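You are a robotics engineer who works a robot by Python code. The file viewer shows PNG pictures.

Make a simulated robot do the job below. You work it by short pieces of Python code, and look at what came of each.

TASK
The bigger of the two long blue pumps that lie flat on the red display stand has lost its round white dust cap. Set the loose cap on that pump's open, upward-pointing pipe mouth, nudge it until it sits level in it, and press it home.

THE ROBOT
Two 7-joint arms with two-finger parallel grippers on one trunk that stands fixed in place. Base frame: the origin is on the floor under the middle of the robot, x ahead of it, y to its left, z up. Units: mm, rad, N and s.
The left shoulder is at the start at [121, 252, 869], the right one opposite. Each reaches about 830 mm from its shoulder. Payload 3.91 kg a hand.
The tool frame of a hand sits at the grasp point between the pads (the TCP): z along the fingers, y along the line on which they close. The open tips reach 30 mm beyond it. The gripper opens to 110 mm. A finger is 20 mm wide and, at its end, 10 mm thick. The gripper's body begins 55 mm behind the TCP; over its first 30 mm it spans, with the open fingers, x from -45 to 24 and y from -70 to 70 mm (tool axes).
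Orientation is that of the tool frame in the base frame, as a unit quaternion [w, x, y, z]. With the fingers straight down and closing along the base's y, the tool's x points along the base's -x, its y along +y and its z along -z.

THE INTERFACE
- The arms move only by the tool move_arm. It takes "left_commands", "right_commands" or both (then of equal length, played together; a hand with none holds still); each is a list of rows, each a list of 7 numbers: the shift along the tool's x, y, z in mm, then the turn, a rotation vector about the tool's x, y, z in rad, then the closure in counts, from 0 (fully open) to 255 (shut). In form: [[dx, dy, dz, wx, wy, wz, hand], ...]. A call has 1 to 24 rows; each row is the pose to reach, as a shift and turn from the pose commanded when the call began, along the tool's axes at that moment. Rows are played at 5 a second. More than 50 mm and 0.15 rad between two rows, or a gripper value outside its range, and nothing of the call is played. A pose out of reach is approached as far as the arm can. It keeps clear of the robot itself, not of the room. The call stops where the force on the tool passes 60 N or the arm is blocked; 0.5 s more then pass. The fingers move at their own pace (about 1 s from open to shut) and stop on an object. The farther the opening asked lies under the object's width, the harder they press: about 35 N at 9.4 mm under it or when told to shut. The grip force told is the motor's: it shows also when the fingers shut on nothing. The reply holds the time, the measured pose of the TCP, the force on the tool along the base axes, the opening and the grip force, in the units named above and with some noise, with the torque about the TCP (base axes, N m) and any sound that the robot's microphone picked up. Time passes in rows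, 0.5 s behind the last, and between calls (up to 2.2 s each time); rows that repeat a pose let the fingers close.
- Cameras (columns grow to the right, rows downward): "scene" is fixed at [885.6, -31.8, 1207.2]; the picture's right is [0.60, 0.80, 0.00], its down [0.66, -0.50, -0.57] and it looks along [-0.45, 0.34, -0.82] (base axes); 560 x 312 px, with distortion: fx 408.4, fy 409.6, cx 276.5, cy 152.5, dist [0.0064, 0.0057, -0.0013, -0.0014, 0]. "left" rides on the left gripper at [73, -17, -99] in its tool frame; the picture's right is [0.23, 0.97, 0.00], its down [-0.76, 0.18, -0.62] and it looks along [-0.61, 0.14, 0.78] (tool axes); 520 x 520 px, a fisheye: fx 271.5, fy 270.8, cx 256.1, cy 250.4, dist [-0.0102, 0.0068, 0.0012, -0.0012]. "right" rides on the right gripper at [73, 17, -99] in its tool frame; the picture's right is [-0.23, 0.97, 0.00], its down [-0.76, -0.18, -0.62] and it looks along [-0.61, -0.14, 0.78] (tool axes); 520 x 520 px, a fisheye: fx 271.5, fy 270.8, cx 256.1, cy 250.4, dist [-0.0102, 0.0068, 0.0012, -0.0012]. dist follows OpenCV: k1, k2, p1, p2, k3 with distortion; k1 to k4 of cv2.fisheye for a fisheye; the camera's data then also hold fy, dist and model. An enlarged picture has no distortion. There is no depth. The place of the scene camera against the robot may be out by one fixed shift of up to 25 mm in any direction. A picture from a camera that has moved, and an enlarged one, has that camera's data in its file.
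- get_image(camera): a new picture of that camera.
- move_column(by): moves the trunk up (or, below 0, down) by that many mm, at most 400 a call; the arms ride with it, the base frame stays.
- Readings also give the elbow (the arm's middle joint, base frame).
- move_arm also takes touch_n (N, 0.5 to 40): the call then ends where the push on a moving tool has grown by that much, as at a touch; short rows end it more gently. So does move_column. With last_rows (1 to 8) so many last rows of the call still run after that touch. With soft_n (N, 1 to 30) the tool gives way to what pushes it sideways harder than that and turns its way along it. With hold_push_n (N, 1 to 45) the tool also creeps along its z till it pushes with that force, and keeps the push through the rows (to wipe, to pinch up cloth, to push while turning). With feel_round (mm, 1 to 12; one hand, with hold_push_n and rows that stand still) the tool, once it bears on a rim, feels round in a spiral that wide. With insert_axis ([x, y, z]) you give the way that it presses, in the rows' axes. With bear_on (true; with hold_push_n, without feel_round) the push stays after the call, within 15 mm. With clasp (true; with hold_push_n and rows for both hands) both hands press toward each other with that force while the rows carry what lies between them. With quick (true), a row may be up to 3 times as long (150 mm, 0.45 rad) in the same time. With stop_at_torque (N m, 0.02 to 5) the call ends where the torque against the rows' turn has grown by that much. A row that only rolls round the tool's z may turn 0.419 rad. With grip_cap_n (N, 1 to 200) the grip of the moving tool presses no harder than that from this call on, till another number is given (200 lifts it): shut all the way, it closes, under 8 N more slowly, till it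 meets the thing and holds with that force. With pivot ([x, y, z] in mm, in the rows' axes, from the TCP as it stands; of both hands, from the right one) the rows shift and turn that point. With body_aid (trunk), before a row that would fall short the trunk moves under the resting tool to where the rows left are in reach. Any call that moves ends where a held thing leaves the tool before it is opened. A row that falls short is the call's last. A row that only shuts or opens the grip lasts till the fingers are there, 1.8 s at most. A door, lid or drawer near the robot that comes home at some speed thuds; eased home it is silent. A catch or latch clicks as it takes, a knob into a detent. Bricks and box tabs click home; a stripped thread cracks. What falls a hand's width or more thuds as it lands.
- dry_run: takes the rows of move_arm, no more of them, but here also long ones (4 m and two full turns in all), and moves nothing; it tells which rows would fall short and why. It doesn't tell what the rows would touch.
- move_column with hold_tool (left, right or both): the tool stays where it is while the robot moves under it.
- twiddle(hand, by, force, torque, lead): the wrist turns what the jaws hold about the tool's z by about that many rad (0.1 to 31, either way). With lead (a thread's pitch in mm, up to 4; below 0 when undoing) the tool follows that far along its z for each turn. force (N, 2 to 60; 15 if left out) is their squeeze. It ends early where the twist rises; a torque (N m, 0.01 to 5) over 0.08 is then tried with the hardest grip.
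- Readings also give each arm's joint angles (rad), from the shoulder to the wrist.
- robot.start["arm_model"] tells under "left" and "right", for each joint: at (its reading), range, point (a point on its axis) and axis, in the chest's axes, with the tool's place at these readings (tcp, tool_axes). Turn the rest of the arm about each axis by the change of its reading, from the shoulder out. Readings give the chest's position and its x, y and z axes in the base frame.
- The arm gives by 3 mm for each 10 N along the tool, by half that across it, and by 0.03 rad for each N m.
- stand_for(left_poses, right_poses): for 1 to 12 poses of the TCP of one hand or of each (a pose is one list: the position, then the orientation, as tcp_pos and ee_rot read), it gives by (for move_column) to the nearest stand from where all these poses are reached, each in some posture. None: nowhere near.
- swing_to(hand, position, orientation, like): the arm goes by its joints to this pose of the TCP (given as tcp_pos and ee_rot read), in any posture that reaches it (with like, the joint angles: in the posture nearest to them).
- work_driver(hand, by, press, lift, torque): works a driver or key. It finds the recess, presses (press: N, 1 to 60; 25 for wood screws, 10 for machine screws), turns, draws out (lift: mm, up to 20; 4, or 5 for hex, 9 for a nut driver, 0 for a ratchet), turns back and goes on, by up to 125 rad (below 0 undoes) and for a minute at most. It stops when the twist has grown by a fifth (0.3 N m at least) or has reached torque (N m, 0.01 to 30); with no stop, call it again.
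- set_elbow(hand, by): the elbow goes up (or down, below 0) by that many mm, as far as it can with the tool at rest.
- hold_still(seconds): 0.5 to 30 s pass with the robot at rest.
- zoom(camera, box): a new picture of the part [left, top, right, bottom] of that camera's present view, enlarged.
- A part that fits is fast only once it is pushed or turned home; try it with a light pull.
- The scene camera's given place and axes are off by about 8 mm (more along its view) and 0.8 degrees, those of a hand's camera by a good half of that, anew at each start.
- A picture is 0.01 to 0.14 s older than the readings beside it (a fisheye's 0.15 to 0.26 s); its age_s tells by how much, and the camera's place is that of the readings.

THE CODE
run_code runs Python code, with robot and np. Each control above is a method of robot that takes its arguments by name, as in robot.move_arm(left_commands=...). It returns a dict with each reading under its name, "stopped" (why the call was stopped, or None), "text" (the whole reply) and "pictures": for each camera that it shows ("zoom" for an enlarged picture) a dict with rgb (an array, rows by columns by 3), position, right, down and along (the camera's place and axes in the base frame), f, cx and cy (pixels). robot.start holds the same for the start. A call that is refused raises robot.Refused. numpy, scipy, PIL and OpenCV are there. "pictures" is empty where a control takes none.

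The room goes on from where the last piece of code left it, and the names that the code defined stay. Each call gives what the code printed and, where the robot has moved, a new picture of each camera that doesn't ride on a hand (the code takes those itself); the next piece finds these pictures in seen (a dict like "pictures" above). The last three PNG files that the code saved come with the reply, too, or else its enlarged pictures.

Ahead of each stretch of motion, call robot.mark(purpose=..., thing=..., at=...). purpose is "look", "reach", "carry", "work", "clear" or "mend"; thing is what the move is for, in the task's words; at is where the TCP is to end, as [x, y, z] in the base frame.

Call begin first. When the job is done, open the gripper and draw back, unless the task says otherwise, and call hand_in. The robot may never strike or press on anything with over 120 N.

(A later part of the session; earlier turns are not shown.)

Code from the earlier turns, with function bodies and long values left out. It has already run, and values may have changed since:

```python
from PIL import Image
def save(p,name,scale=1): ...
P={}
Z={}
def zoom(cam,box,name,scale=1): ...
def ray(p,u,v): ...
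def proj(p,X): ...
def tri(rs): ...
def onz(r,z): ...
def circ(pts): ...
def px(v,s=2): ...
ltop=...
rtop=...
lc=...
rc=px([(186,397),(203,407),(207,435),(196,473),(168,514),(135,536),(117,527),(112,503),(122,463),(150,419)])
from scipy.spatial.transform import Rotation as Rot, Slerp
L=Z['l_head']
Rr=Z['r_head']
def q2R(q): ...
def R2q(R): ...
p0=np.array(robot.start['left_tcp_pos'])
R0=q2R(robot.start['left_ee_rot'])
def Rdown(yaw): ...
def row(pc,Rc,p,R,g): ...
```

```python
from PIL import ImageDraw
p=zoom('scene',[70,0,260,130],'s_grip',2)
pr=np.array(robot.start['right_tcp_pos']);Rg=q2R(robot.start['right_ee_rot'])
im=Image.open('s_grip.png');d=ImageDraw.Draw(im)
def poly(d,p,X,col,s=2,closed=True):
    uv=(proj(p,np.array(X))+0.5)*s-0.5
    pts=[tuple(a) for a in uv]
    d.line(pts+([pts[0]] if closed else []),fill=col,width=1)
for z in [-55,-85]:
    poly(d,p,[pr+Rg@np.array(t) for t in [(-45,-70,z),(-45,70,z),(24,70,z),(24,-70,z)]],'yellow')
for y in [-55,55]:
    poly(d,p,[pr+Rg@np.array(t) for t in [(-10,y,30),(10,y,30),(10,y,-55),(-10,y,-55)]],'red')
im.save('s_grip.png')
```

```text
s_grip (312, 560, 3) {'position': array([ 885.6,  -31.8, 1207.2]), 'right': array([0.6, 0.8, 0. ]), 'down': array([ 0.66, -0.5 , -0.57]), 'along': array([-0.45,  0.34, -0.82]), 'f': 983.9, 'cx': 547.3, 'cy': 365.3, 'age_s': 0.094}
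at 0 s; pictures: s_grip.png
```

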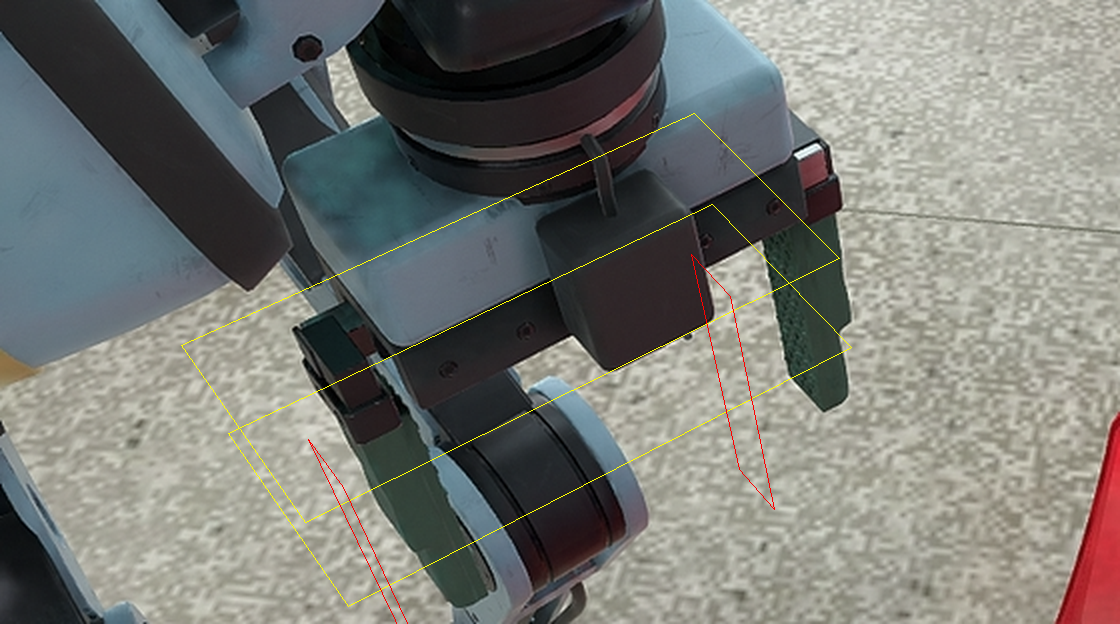

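```python
cmd={'p':p0.copy(),'R':R0.copy(),'g':0.}
last=robot.start
def cnt(mm): return 255*(1-mm/110.)
def bez(Ps,t):
    Ps=[np.array(a,float) for a in Ps]
    while len(Ps)>1: Ps=[a*(1-t)+b*t for a,b in zip(Ps[:-1],Ps[1:])]
    return Ps[0]
def ease(t): t=min(max(t,0),1); return t*t*(3-2*t)
def plan(ctrl,n,R=None,g=None,rfrac=1.,gfrac=(0,1)):
    R=cmd['R'] if R is None else R; g=cmd['g'] if g is None else g
    Ps=[cmd['p']]+list(ctrl); ts=np.linspace(0,1,400); C=np.array([bez(Ps,t) for t in ts])
    s=np.r_[0,np.cumsum(np.linalg.norm(np.diff(C,axis=0),axis=1))]+ts*1e-6
    rv=Rot.from_matrix(cmd['R'].T@R).as_rotvec(); out=[]
    for i in range(1,n+1):
        u=i/n; p=bez(Ps,np.interp(ease(u)*s[-1],s,ts))
        out.append((p,cmd['R']@Rot.from_rotvec(rv*ease(u/rfrac)).as_matrix(),cmd['g']+(g-cmd['g'])*ease((u-gfrac[0])/(gfrac[1]-gfrac[0]))))
    return out
def show(r):
    print('\n'.join(l for l in r['text'].split('\n') if not l.startswith(('right','chest','trunk'))))
def play(pl,**kw):
    global last
    rows=[row(cmd['p'],cmd['R'],*a) for a in pl]
    r=robot.move_arm(left_commands=rows,**kw); last=r
    cmd.update(p=np.array(pl[-1][0],float),R=pl[-1][1],g=pl[-1][2])
    show(r); return r
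RG=Rdown(-1.0)
pl=plan([(345,443,682),(320,453,650),(321,452,430)],15,RG,cnt(74),rfrac=0.72,gfrac=(0.1,0.7))
for a in pl: print(a[0],round(Rot.from_matrix(R0.T@a[1]).magnitude(),2),round(a[2]))
print(robot.dry_run(left_commands=[row(cmd['p'],cmd['R'],*a) for a in pl])['text'])
robot.mark(purpose='reach',thing='round white dust cap',at=[322,451,339])
r=play(pl)
V1=robot.get_image(camera='left'); save(V1['pictures']['left'],'v1.png',2); show(V1)
```

```text
[402.37 423.91 687.7 ] 0.02 0
[392.22 427.31 686.09] 0.09 1
[377.   432.49 681.55] 0.19 6
[359.67 438.48 670.43] 0.31 16
[345.17 443.58 650.48] 0.44 28
[335.49 447.04 624.49] 0.58 42
[329.4  449.23 595.61] 0.72 55
[325.61 450.58 565.74] 0.83 68
[323.32 451.38 536.23] 0.93 77
[322.01 451.82 508.27] 0.98 83
[321.33 452.01 482.96] 1.0 83
[321.04 452.07 461.4 ] 1.0 83
[320.97 452.05 444.67] 1.0 83
[320.99 452.02 433.85] 1.0 83
[321. 452. 430.] 1.0 83
every row is in reach
t: 3.4
left_tcp_pos: [320.0, 452.7, 431.2]
left_ee_rot: [-0.001, 0.478, 0.878, 0.0]
left_force: [-0.6, -0.4, 0.5]
left_torque: [-0.01, 0.0, 0.01]
left_opening: 74.1
left_gripper_force: 0.1
left_joint angles: [0.07, 1.107, 0.093, 2.079, 0.916, -1.246, -0.564]
left_elbow: [52.4, 553.9, 736.3]
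left joints allow a turn about the tool's z of: [2.618, -5.061]
taken
at 3 s; pictures: scene, v1.png
```

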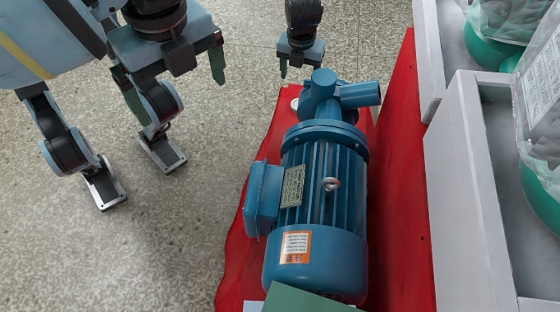

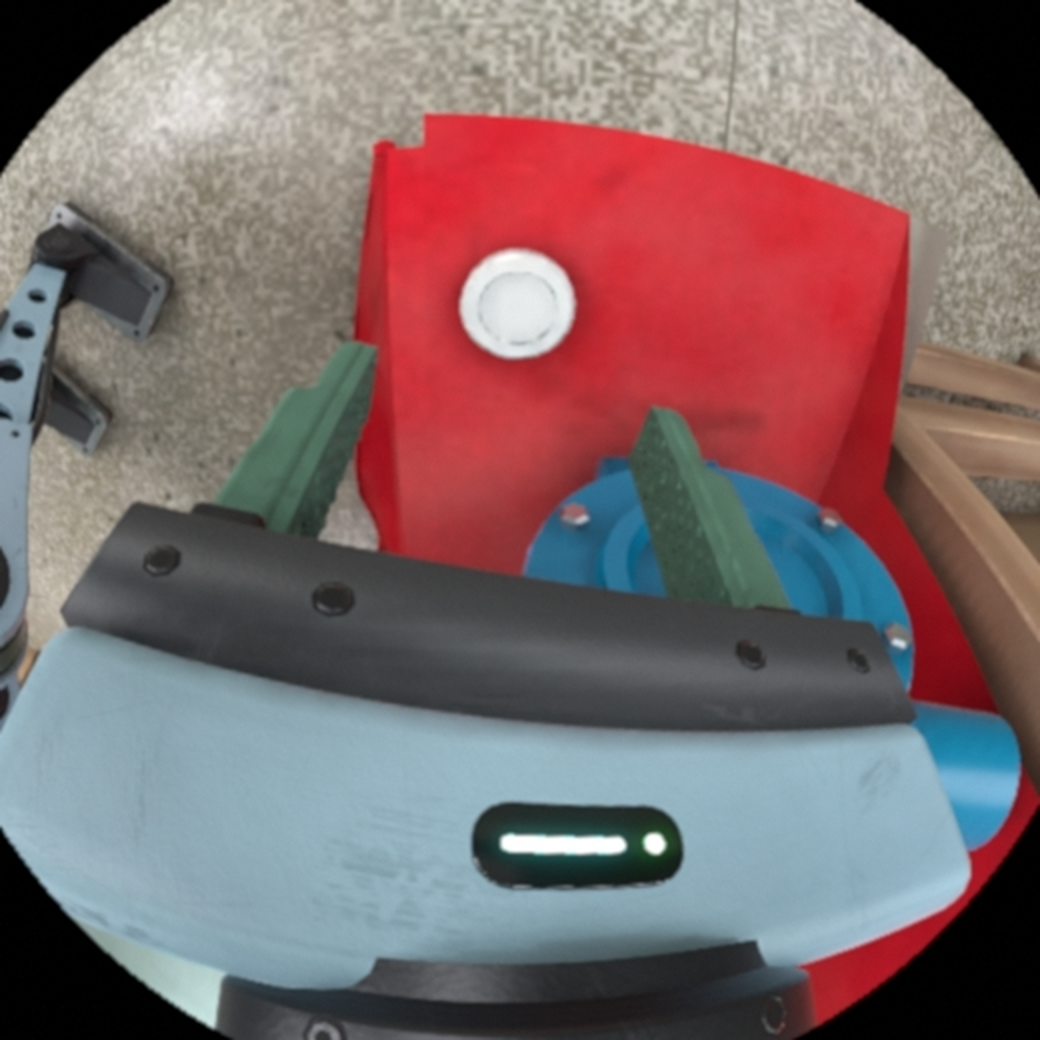

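```python
print({k:v for k,v in V1.items() if k not in('pictures',)})
r1=last
zoom('left',[215,108,303,196],'c1',2)
zoom('left',[150,100,370,280],'f1',2)
from scipy import ndimage as ndi
def outline(p,seed=None,n=180):
    im=np.asarray(p['rgb']).astype(float); g=im.min(2)
    m=g>130; lab,k=ndi.label(m)
    seed=seed or (im.shape[1]//2,im.shape[0]//2)
    m=ndi.binary_fill_holes(lab==lab[seed[1],seed[0]])
    cy,cx=ndi.center_of_mass(m); out=[]
    for a in np.linspace(0,2*np.pi,n,endpoint=False):
        rr=np.arange(0,400,0.25); xs=cx+rr*np.cos(a); ys=cy+rr*np.sin(a)
        mm=ndi.map_coordinates(m.astype(float),[ys,xs],order=1); i=np.argmax(mm<0.5)
        v=ndi.gaussian_filter1d(ndi.map_coordinates(g,[ys,xs],order=1),4,order=1)
        j=i-16+np.argmin(v[i-16:i+16]); out.append((xs[j],ys[j]))
    return np.array(out)
o0=outline(Z['l_cap2']);o1=outline(Z['c1'])
for z in [295,300,305,310,315,320]:
    print(z,circ([onz(ray(Z['l_cap2'],*q),z) for q in o0]),circ([onz(ray(Z['c1'],*q),z) for q in o1]))
p1=np.array(r1['left_tcp_pos']);R1=q2R(r1['left_ee_rot'])
print(R1.T@(Z['c1']['position']-p1), p1)
print('corner',tri([ray(Z['l_head'],*px((973,718))),ray(V1['pictures']['left'],*px((909,215)))]))
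print('corner',tri([ray(Z['l_fing'],*px((699,23))),ray(V1['pictures']['left'],*px((426,114)))]))
print('bolt',tri([ray(Z['l_head'],*px((435,490))),ray(V1['pictures']['left'],*px((574,514)))]))
```

```text
{'stopped': None, 'text': 'taken', 'taken': ''}
c1 (520, 520, 3) {'position': array([265.6, 504.9, 530.7]), 'right': array([ 0.7 ,  0.72, -0.  ]), 'down': array([ 0.56, -0.54,  0.62]), 'along': array([ 0.45, -0.43, -0.78]), 'f': 1351.1, 'cx': 243.3, 'cy': 795.3, 'age_s': 0.237}
f1 (520, 520, 3) {'position': array([265.6, 504.9, 530.7]), 'right': array([ 0.7 ,  0.72, -0.  ]), 'down': array([ 0.56, -0.54,  0.62]), 'along': array([ 0.45, -0.43, -0.78]), 'f': 534.6, 'cx': 249.3, 'cy': 407.5, 'age_s': 0.237}
295 (array([321.02, 451.99]), np.float64(25.153644205667273), np.float64(0.08454920438687642)) (array([321.68, 453.9 ]), np.float64(26.14189236490324), np.float64(0.4190240404101182))
300 (array([321.14, 451.53]), np.float64(24.89920718152603), np.float64(0.08369396258648205)) (array([320.49, 454.98]), np.float64(25.587333765729294), np.float64(0.4101351129512803))
305 (array([321.25, 451.08]), np.float64(24.64477015740867), np.float64(0.08283872078608771)) (array([319.3 , 456.06]), np.float64(25.032775166547776), np.float64(0.4012461854924418))
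310 (array([321.37, 450.62]), np.float64(24.390333133265223), np.float64(0.08198347898569422)) (array([318.11, 457.14]), np.float64(24.47821656737362), np.float64(0.3923572580336098))
315 (array([321.48, 450.17]), np.float64(24.135896109133455), np.float64(0.08112823718529767)) (array([316.92, 458.22]), np.float64(23.923657968217082), np.float64(0.38346833057476465))
320 (array([321.6 , 449.71]), np.float64(23.88145908500886), np.float64(0.08027299538490458)) (array([315.73, 459.31]), np.float64(23.369099369041425), np.float64(0.37457940311593363))
[ 73.54 -17.45 -99.35] [320.  452.7 431.2]
corner (array([406.62, 638.41, 293.46]), [1.9, 1.9])
corner (array([229.21, 486.62, 271.62]), [0.2, 0.2])
bolt (array([375.93, 429.36, 372.35]), [0.8, 0.8])
at 3 s; pictures: c1.png, f1.png
```

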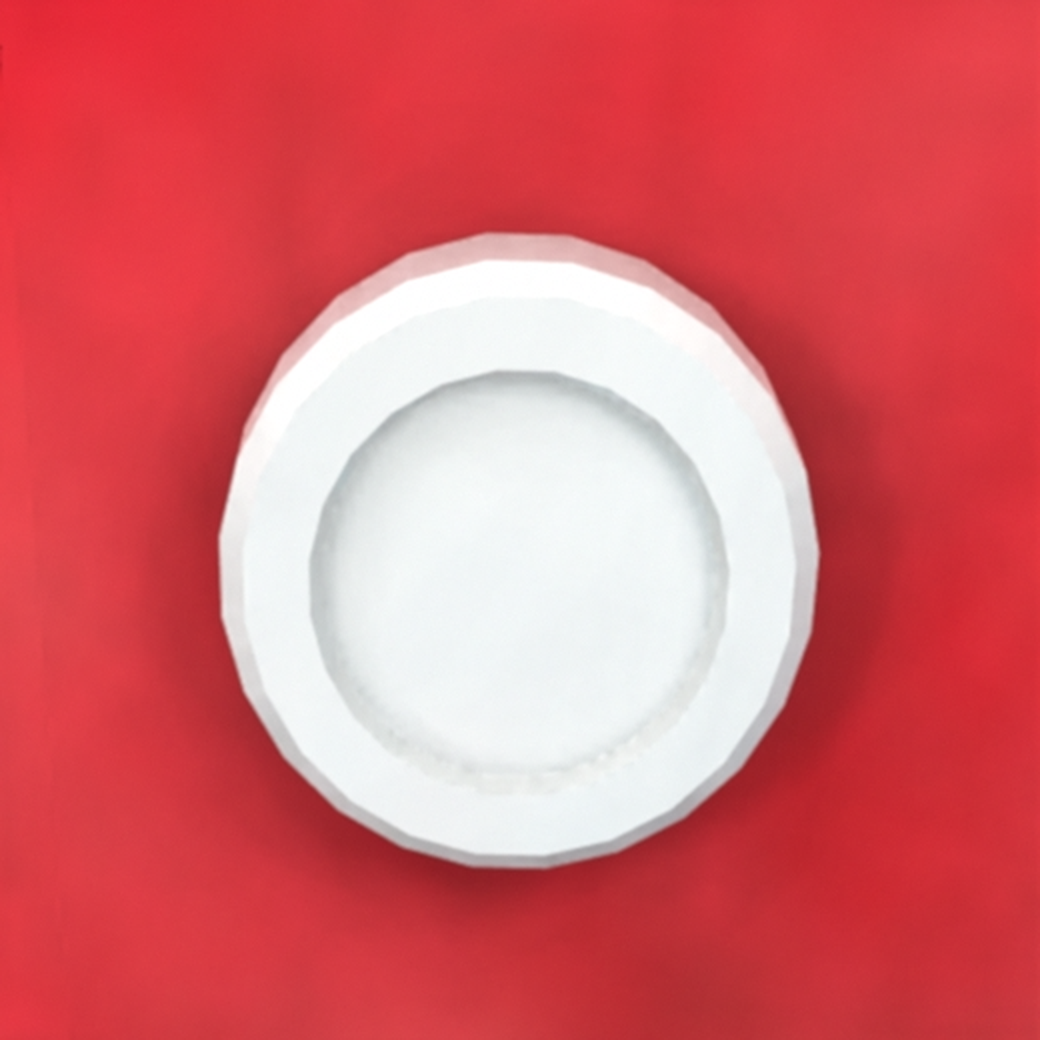

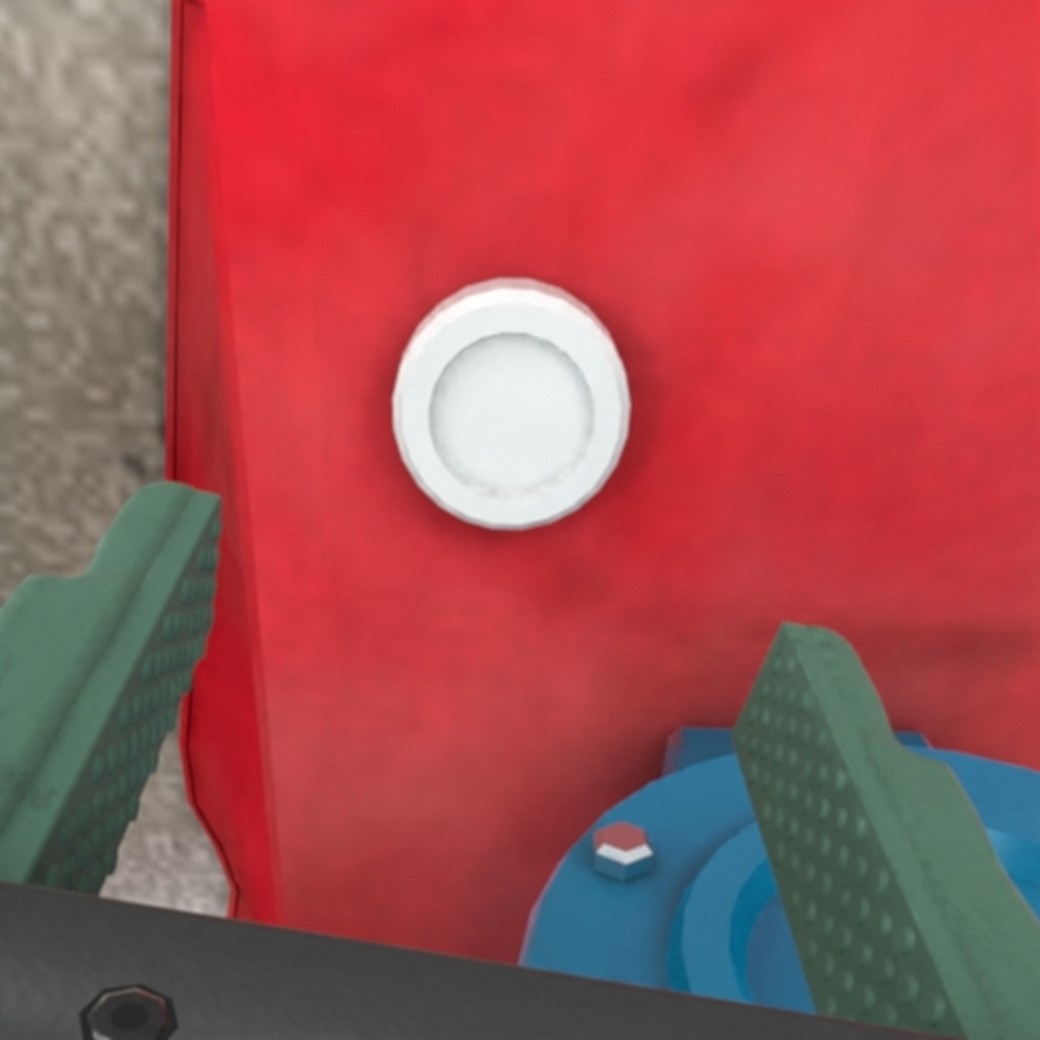

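```python
camR=np.array([[0.23,0.97,0],[-0.76,0.18,-0.62],[-0.61,0.14,0.78]])
def camaxes(p): return np.array([p['right'],p['down'],p['along']])
np.set_printoptions(precision=4,suppress=True)
print(camaxes(Z['c1'])@R1); print(camaxes(Z['l_cap2'])@R0)
np.set_printoptions(precision=2,suppress=True)
CT=np.array([73,-17,-99.])
def tray(p,R,q): return R.T@ray(p,*px(q))[1]
for nm,R,w,a,b,c in [('f1',R1,74.1,(220,495),(784,623),(732,733)),('l_fing',R0,109.7,(328,436),(752,530),(721,587))]:
    da,db,dc=[tray(Z[nm],R,q) for q in (a,b,c)]
    h=w/(db[1]/db[2]-da[1]/da[2])
    print(nm,CT+da/da[2]*h,CT+db/db[2]*h,CT+dc/dc[2]*h)
ring1=px([(484,262),(569,263),(806,470),(820,555),(811,634),(783,708),(739,772),(683,820),(617,853),(545,868),(472,867),(402,848),(337,811),(283,758),(242,692),(220,615),(219,539)])
ring0=px([(483,246),(549,245),(612,265),(666,307),(709,367),(735,440),(745,518),(739,597),(717,674),(682,742),(636,797),(581,836),(522,857),(461,858),(402,840),(348,805),(305,752),(275,687),(260,611),(263,530),(281,454),(312,384),(357,320),(417,273)])
for z in [290,295,300,305]:
    print(z,circ([onz(ray(Z['l_cap2'],*q),z) for q in ring0]),circ([onz(ray(Z['c1'],*q),z) for q in ring1]))
z=300
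A=onz(ray(Z['c1'],*px((484,262))),z); o,d=ray(Z['c1'],*px((486,233)))
t=np.linalg.norm((A-o)[:2])/np.linalg.norm(d[:2]); print('side bottom',o+t*d,A)
```

```text
[[ 0.2263  0.9741  0.0006]
 [-0.7617  0.1774 -0.6231]
 [-0.6071  0.1406  0.7821]]
[[ 0.2281  0.9737 -0.0007]
 [-0.7616  0.178  -0.6231]
 [-0.6066  0.1427  0.7821]]
f1 [ 15.64 -38.86  27.91] [14.87 35.24 27.91] [-3.28 34.82 27.91]
l_fing [ 15.62 -56.39  27.78] [15.21 53.31 27.78] [-4.   53.21 27.78]
290 (array([320.92, 452.55]), np.float64(25.566482073377944), np.float64(0.1184778321758062)) (array([323.61, 452.16]), np.float64(26.373423544611544), np.float64(0.06596937431005859))
295 (array([321.04, 452.1 ]), np.float64(25.310458820095363), np.float64(0.11729139283897093)) (array([322.4 , 453.26]), np.float64(25.825575112036397), np.float64(0.06459900924336628))
300 (array([321.15, 451.64]), np.float64(25.054435566799615), np.float64(0.11610495350213851)) (array([321.2 , 454.35]), np.float64(25.277726679450083), np.float64(0.06322864417669077))
305 (array([321.27, 451.19]), np.float64(24.798412313516693), np.float64(0.11491851416529916)) (array([319.99, 455.45]), np.float64(24.72987824686716), np.float64(0.06185827911000275))
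side bottom [301.34 469.81 290.02] [301.24 469.71 300.  ]
at 3 s; pictures: none, as the robot has not moved
```

```python
robot.mark(purpose='reach',thing='round white dust cap',at=[325,451,326])
r2=play(plan([(325.5,450.7,349)],6))
V2=robot.get_image(camera='left')
zoom('left',[150,100,370,280],'f2',2)
zoom('left',[196,125,320,249],'c2',2)
p2=np.array(r2['left_tcp_pos']);R2=q2R(r2['left_ee_rot'])
print(R2.T@(Z['c2']['position']-p2))
```

```text
t: 5.1
left_tcp_pos: [324.4, 451.2, 350.2]
left_ee_rot: [-0.001, 0.478, 0.878, -0.001]
left_force: [-0.6, -0.3, 0.8]
left_torque: [-0.03, -0.01, 0.01]
left_opening: 74.1
left_gripper_force: 0.1
left_joint angles: [0.29, 0.963, -0.164, 1.838, 0.798, -1.159, -0.656]
left_elbow: [60.6, 525.1, 685.6]
left joints allow a turn about the tool's z of: [2.618, -5.061]
f2 (520, 520, 3) {'position': array([271.7, 503.8, 450.2]), 'right': array([ 0.69,  0.72, -0.  ]), 'down': array([ 0.56, -0.54,  0.62]), 'along': array([ 0.45, -0.43, -0.78]), 'f': 534.6, 'cx': 249.3, 'cy': 407.5, 'age_s': 0.235}
c2 (520, 520, 3) {'position': array([271.7, 503.8, 450.2]), 'right': array([ 0.69,  0.72, -0.  ]), 'down': array([ 0.56, -0.54,  0.62]), 'along': array([ 0.45, -0.43, -0.78]), 'f': 1027.8, 'cx': 251.4, 'cy': 525.2, 'age_s': 0.235}
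[ 72.86 -15.99 -99.9 ]
at 5 s; pictures: scene, f2.png, c2.png
```

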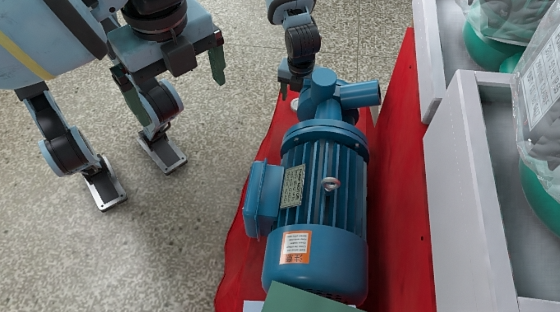

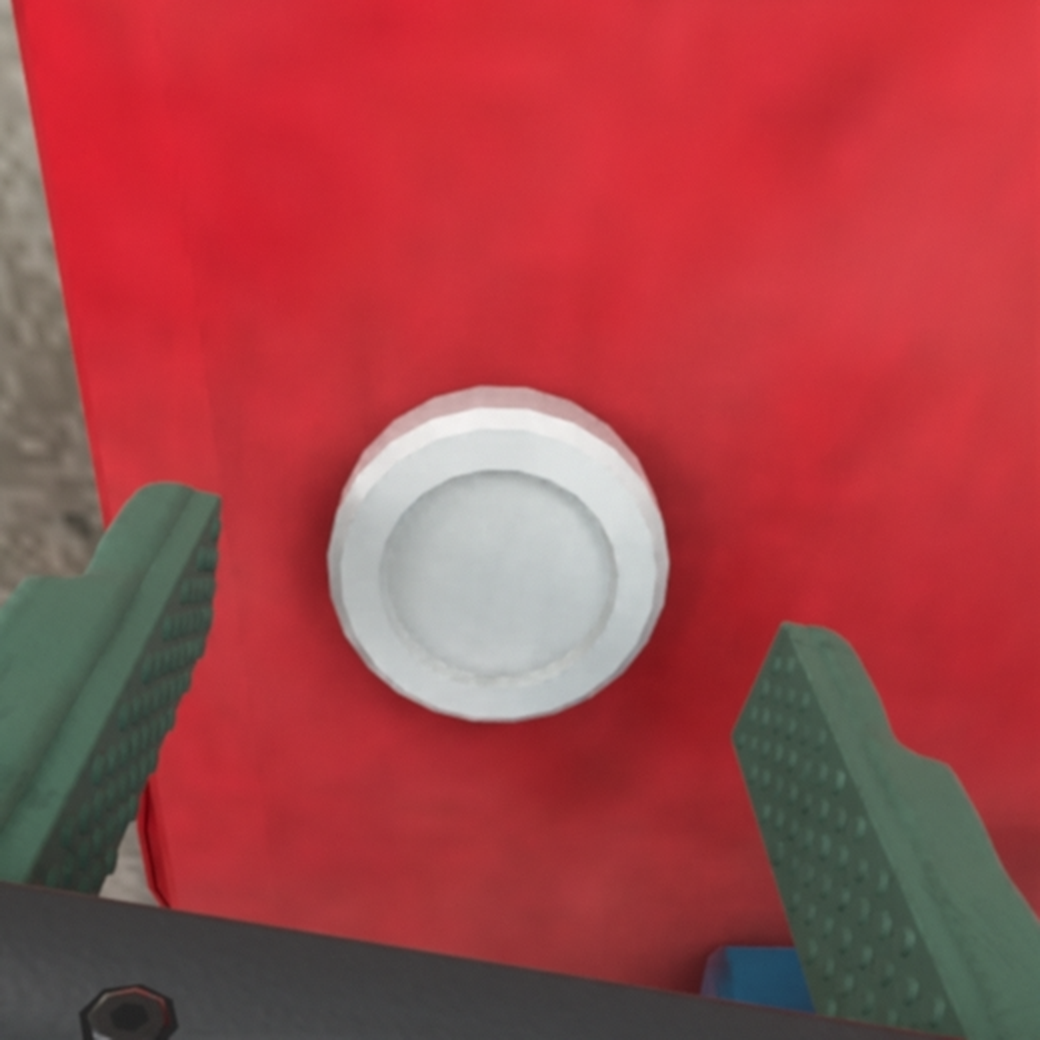

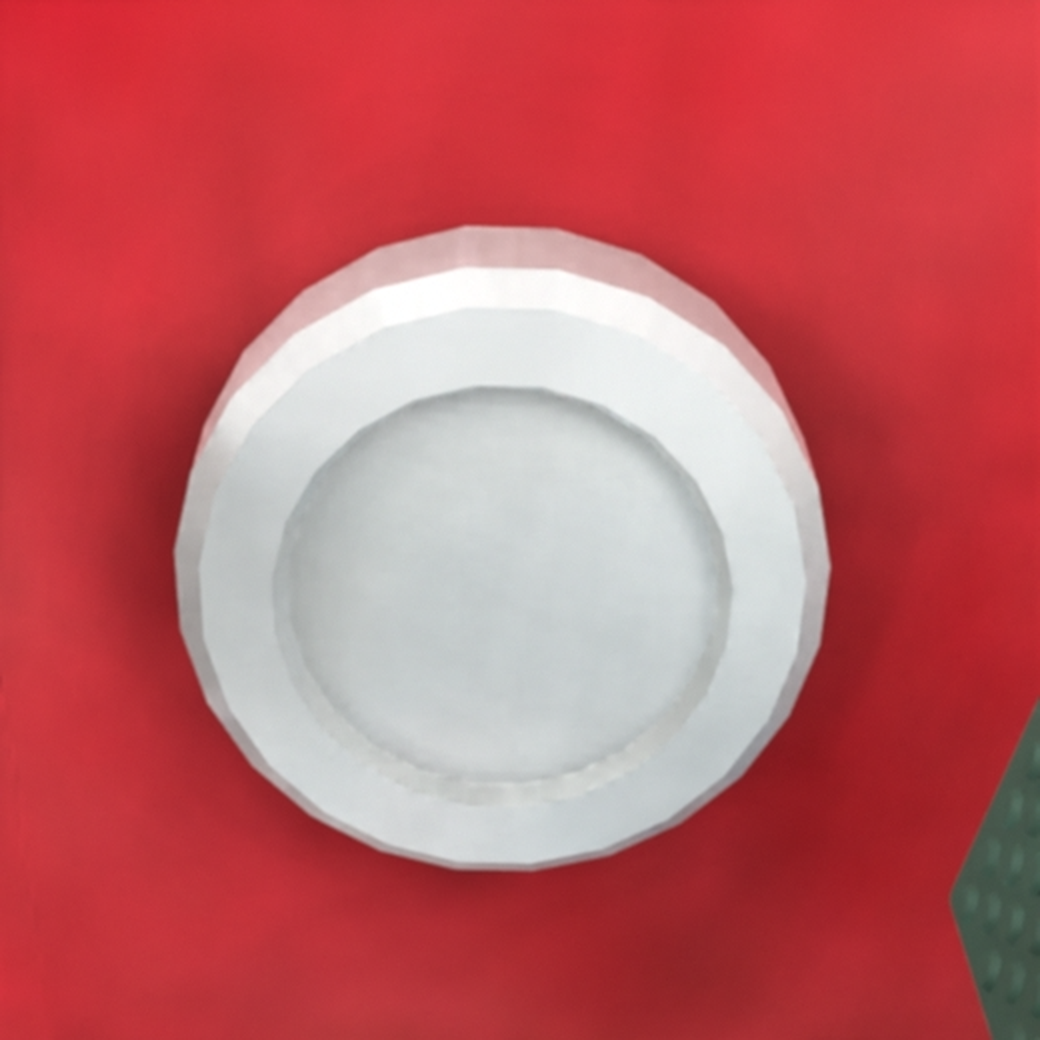

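```python
from scipy.optimize import least_squares
ring2=px([(466,267),(559,270),(650,297),(728,343),(785,409),(819,487),(830,567),(820,645),(790,718),(741,780),(679,825),(609,855),(532,871),(455,869),(379,850),(310,817),(252,768),(207,704),(180,631),(174,553),(191,473),(228,398),(291,334),(374,289)])
A0=(camaxes(Z['c1'])@R1+camaxes(Z['c2'])@R2+camaxes(Z['l_cap2'])@R0)/3
U,_,Vt=np.linalg.svd(A0);A0=U@Vt   # rows: camera axes in tool
def cam(p,pos,R,x):
    A=A0@Rot.from_rotvec(x[3:6]).as_matrix().T
    q=dict(p); q['position']=pos+R@(CT+x[:3]); q['right'],q['down'],q['along']=[R@a for a in A]; return q
I3=np.eye(3);O=np.zeros(3)
def res(x,full=False):
    c=x[6:9];Rr=x[9];out=[x[:3]/3.5,x[3:6]/0.006,x[10:19]/0.5,x[19:28]/0.002]
    ps=[p0+x[10:13],p1+x[13:16],p2+x[16:19]]
    Rs=[Rot.from_rotvec(x[19+3*i:22+3*i]).as_matrix()@R for i,R in enumerate([R0,R1,R2])]
    for nm,pp,R,ring in zip(['l_cap2','c1','c2'],ps,Rs,[ring0,ring1,ring2]):
        q=cam(Z[nm],pp,R,x); X=np.array([onz(ray(q,*u),c[2]) for u in ring])
        out.append((np.linalg.norm(X[:,:2]-c[:2],axis=1)-Rr)/0.2)
    hw,tz=x[28:30]; out.append([(hw-9.7)/0.5,(tz-29.7)/0.5])
    for nm,w,pts in [('f1',74.1,[(220,495),(784,623),(732,735)]),('l_fing',109.9,[(328,436),(752,530),(721,587)])]:
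        q=cam(Z[nm],O,I3,x)
        for u,t in zip(pts,[(hw,-w/2),(hw,w/2),(-hw,w/2)]):
            out.append((onz(ray(q,*px(u)),tz)[:2]-t)/0.5)
    return np.concatenate(out)
x0=np.zeros(30);x0[6:10]=[325,451,302,25];x0[28:]=[10,30]
s=least_squares(res,x0);X=s.x
print('cam',X[:3],X[3:6]*57.3,'cap',X[6:10],'dpos',X[10:19],'tip',X[28:],s.cost)
print('cap in tool',R2.T@(X[6:9]-p2-X[16:19]),'base delta',X[6:9]-p2-X[16:19])
q=cam(Z['c2'],p2+X[16:19],R2,X)
for a,b,c in [((466,267),(467,226),(468,307)),((559,270),(556,228),(552,309))]:
    A=onz(ray(q,*px(a)),X[8]); o,d=ray(q,*px(b)); t=np.linalg.norm((A-o)[:2])/np.linalg.norm(d[:2]); print('side bottom',o+t*d,A)
for z in [298,302,306]:
    print(z,[circ([onz(ray(cam(Z[n],pp,R,X),*u),z) for u in rg])[:2] for n,pp,R,rg in [('c1',p1,R1,ring1),('c2',p2,R2,ring2)]])
for z in [520,525,530,535]:
    print(z,circ([onz(ray(cam(Z['l_top'],p0,R0,X),*u),z) for u in ltop]))
```

```text
cam [-6.1   1.2   1.36] [-0.12  0.2  -0.23] cap [325.24 451.55 304.97  24.62] dpos [-0.38  0.06 -0.06  0.17 -0.57  0.56  0.21  0.51 -0.51] tip [ 9.56 29.67] 14.354683414227518
cap in tool [-0.51  0.57 44.72] base delta [  0.63  -0.15 -44.73]
side bottom [305.85 466.61 295.86] [305.89 466.64 304.97]
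side bottom [310.39 471.06 295.63] [310.4  471.07 304.97]
298 [(array([326.55, 450.94]), np.float64(25.27632872815805)), (array([327.63, 448.5 ]), np.float64(25.930153831241856))]
302 [(array([325.58, 451.8 ]), np.float64(24.838598770204577)), (array([326.23, 449.85]), np.float64(25.23840646219749))]
306 [(array([324.61, 452.65]), np.float64(24.400868812237757)), (array([324.83, 451.19]), np.float64(24.54665909315768))]
520 (array([440.48, 422.54]), np.float64(28.364534782116248), np.float64(0.1443663526240961))
525 (array([438.57, 422.24]), np.float64(27.830853177032257), np.float64(0.14165008502515256))
530 (array([436.67, 421.95]), np.float64(27.29717157195883), np.float64(0.1389338174262059))
535 (array([434.76, 421.65]), np.float64(26.76348996687648), np.float64(0.1362175498272491))
at 5 s; pictures: none, as the robot has not moved
```

```python
tg=cmd['p']+np.array([0.6,-0.1,-20.3])
robot.mark(purpose='reach',thing='round white dust cap',at=list(map(float,tg)))
r=play(plan([tg],4,g=cnt(62)),touch_n=4)
print('stopped',r['stopped'])
if not r['stopped']:
    r3=play([(cmd['p'],cmd['R'],255.)],grip_cap_n=22)
    zoom('left',[150,100,370,280],'f3',2)
    zoom('left',[190,140,320,270],'c3',2)
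```

```text
t: 6.4
left_tcp_pos: [325.1, 452.7, 329.7]
left_ee_rot: [-0.001, 0.478, 0.878, -0.001]
left_force: [0.0, 0.1, -0.7]
left_torque: [-0.02, 0.01, 0.0]
left_opening: 63.6
left_gripper_force: 0.0
left_joint angles: [0.332, 0.927, -0.204, 1.77, 0.777, -1.134, -0.686]
left_elbow: [63.7, 513.4, 669.4]
left joints allow a turn about the tool's z of: [2.618, -5.061]
stopped None
t: 7.6
left_tcp_pos: [325.2, 452.7, 329.7]
left_ee_rot: [-0.001, 0.478, 0.878, -0.001]
left_force: [-0.5, -0.3, 0.2]
left_mean force: [-0.06, -0.04, 0.1]
left_torque: [0.0, -0.02, -0.02]
left_opening: 47.8
left_gripper_force: 19.8
left_joint angles: [0.332, 0.927, -0.204, 1.77, 0.777, -1.134, -0.686]
left_elbow: [63.7, 513.4, 669.4]
left joints allow a turn about the tool's z of: [2.618, -5.061]
f3 (520, 520, 3) {'position': array([271.7, 504.9, 430.6]), 'right': array([ 0.69,  0.72, -0.  ]), 'down': array([ 0.57, -0.54,  0.62]), 'along': array([ 0.44, -0.43, -0.78]), 'f': 534.6, 'cx': 249.3, 'cy': 407.5, 'age_s': 0.236}
c3 (520, 520, 3) {'position': array([271.7, 504.9, 430.6]), 'right': array([ 0.69,  0.72, -0.  ]), 'down': array([ 0.57, -0.54,  0.62]), 'along': array([ 0.44, -0.43, -0.78]), 'f': 1001.2, 'cx': 264.3, 'cy': 444.1, 'age_s': 0.236}
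at 8 s; pictures: scene, f3.png, c3.png
```

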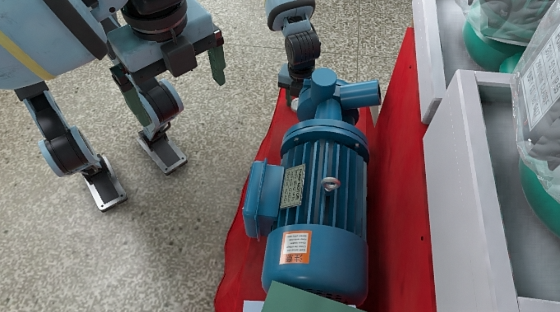

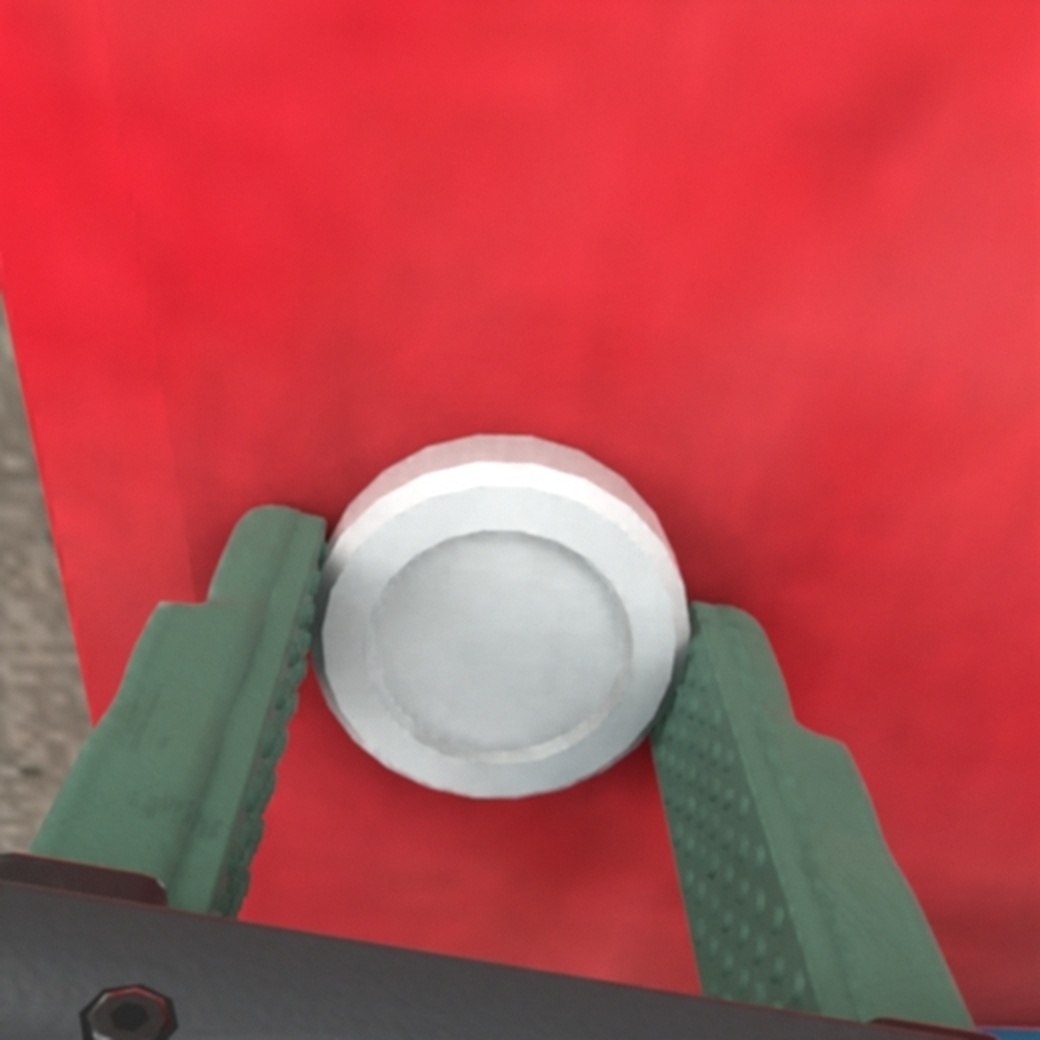

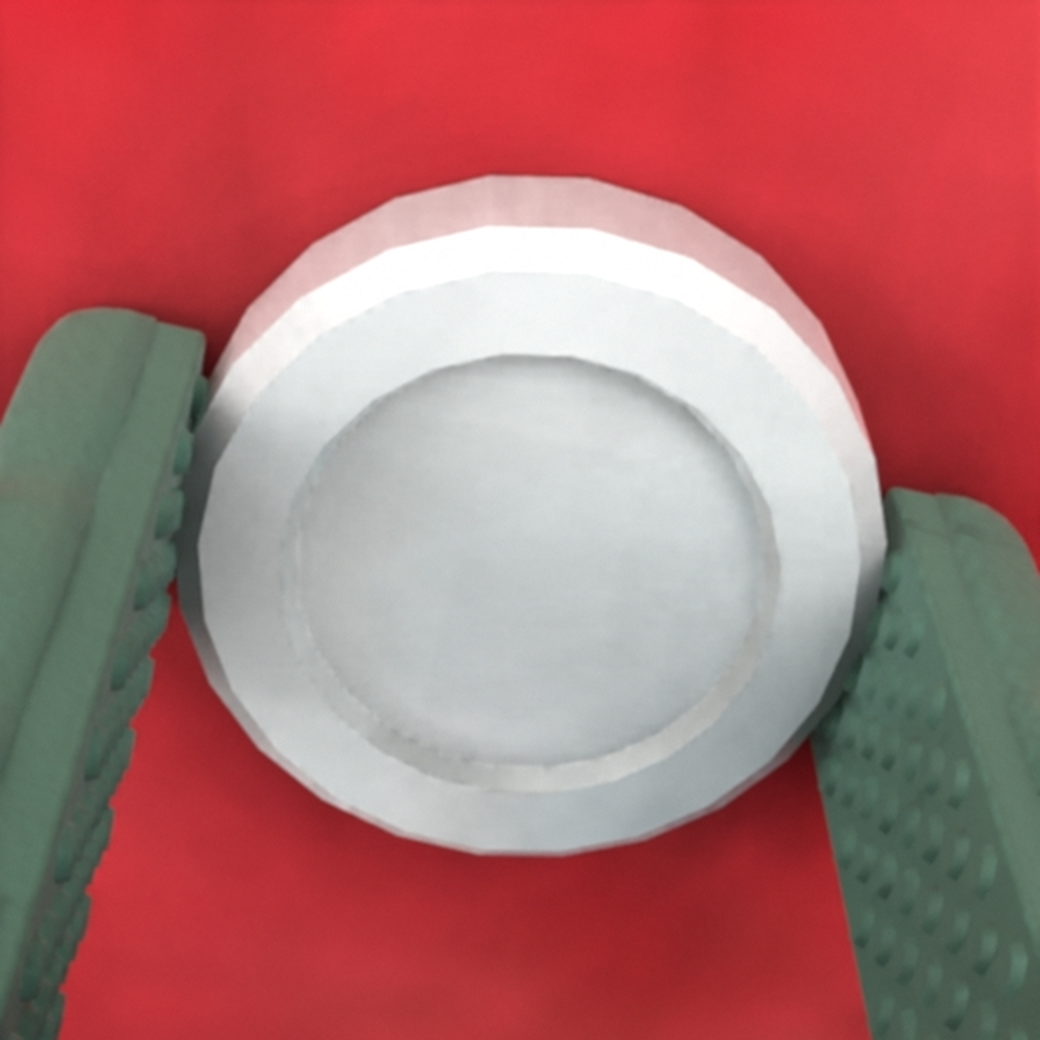

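```python
pl=plan([(320,455,560),(312,457,665),(438.5,422,610)],17)
for a in pl: print(a[0])
print(robot.dry_run(left_commands=[row(cmd['p'],cmd['R'],*a) for a in pl])['text'])
ok=all(a[0][2]>590 for a in pl if a[0][0]>362) and all(a[0][2]>520 for a in pl if a[0][0]>332)
print(ok)
if ok:
    robot.mark(purpose='carry',thing='round white dust cap',at=[438.5,422,558])
    r4=play(pl)
    V4=robot.get_image(camera='left'); save(V4['pictures']['left'],'v4.png',2)
    zoom('left',[190,140,320,270],'c4',2)
    zoom('left',[205,100,315,210],'t4',2)
```

```text
[326.   450.67 332.54]
[325.71 450.88 343.44]
[325.24 451.2  360.46]
[324.65 451.61 382.66]
[324.   452.06 409.09]
[323.45 452.51 438.82]
[323.26 452.86 470.91]
[323.87 452.97 504.4 ]
[326.05 452.63 538.3 ]
[331.23 451.42 571.36]
[342.41 448.49 601.15]
[363.51 442.73 620.55]
[388.54 435.83 624.19]
[409.6  430.   620.44]
[425.25 425.67 615.36]
[435.07 422.95 611.46]
[438.5 422.  610. ]
every row is in reach
True
t: 11.5
left_tcp_pos: [437.1, 422.8, 611.1]
left_ee_rot: [0.001, 0.478, 0.878, 0.0]
left_force: [0.3, -0.2, 0.7]
left_torque: [0.0, 0.02, 0.0]
left_opening: 47.8
left_gripper_force: 19.7
left_joint angles: [-0.054, 1.737, 0.51, 2.119, 1.513, -1.255, -0.339]
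left_elbow: [190.3, 580.4, 897.0]
left joints allow a turn about the tool's z of: [2.618, -3.316]
c4 (520, 520, 3) {'position': array([384.6, 477.1, 710.8]), 'right': array([ 0.69,  0.72, -0.  ]), 'down': array([ 0.56, -0.54,  0.62]), 'along': array([ 0.45, -0.43, -0.78]), 'f': 1001.2, 'cx': 264.3, 'cy': 444.1, 'age_s': 0.221}
t4 (520, 520, 3) {'position': array([384.6, 477.1, 710.8]), 'right': array([ 0.69,  0.72, -0.  ]), 'down': array([ 0.56, -0.54,  0.62]), 'along': array([ 0.45, -0.43, -0.78]), 'f': 1074.5, 'cx': 241.5, 'cy': 681.3, 'age_s': 0.221}
at 11 s; pictures: scene, v4.png, c4.png, t4.png
```

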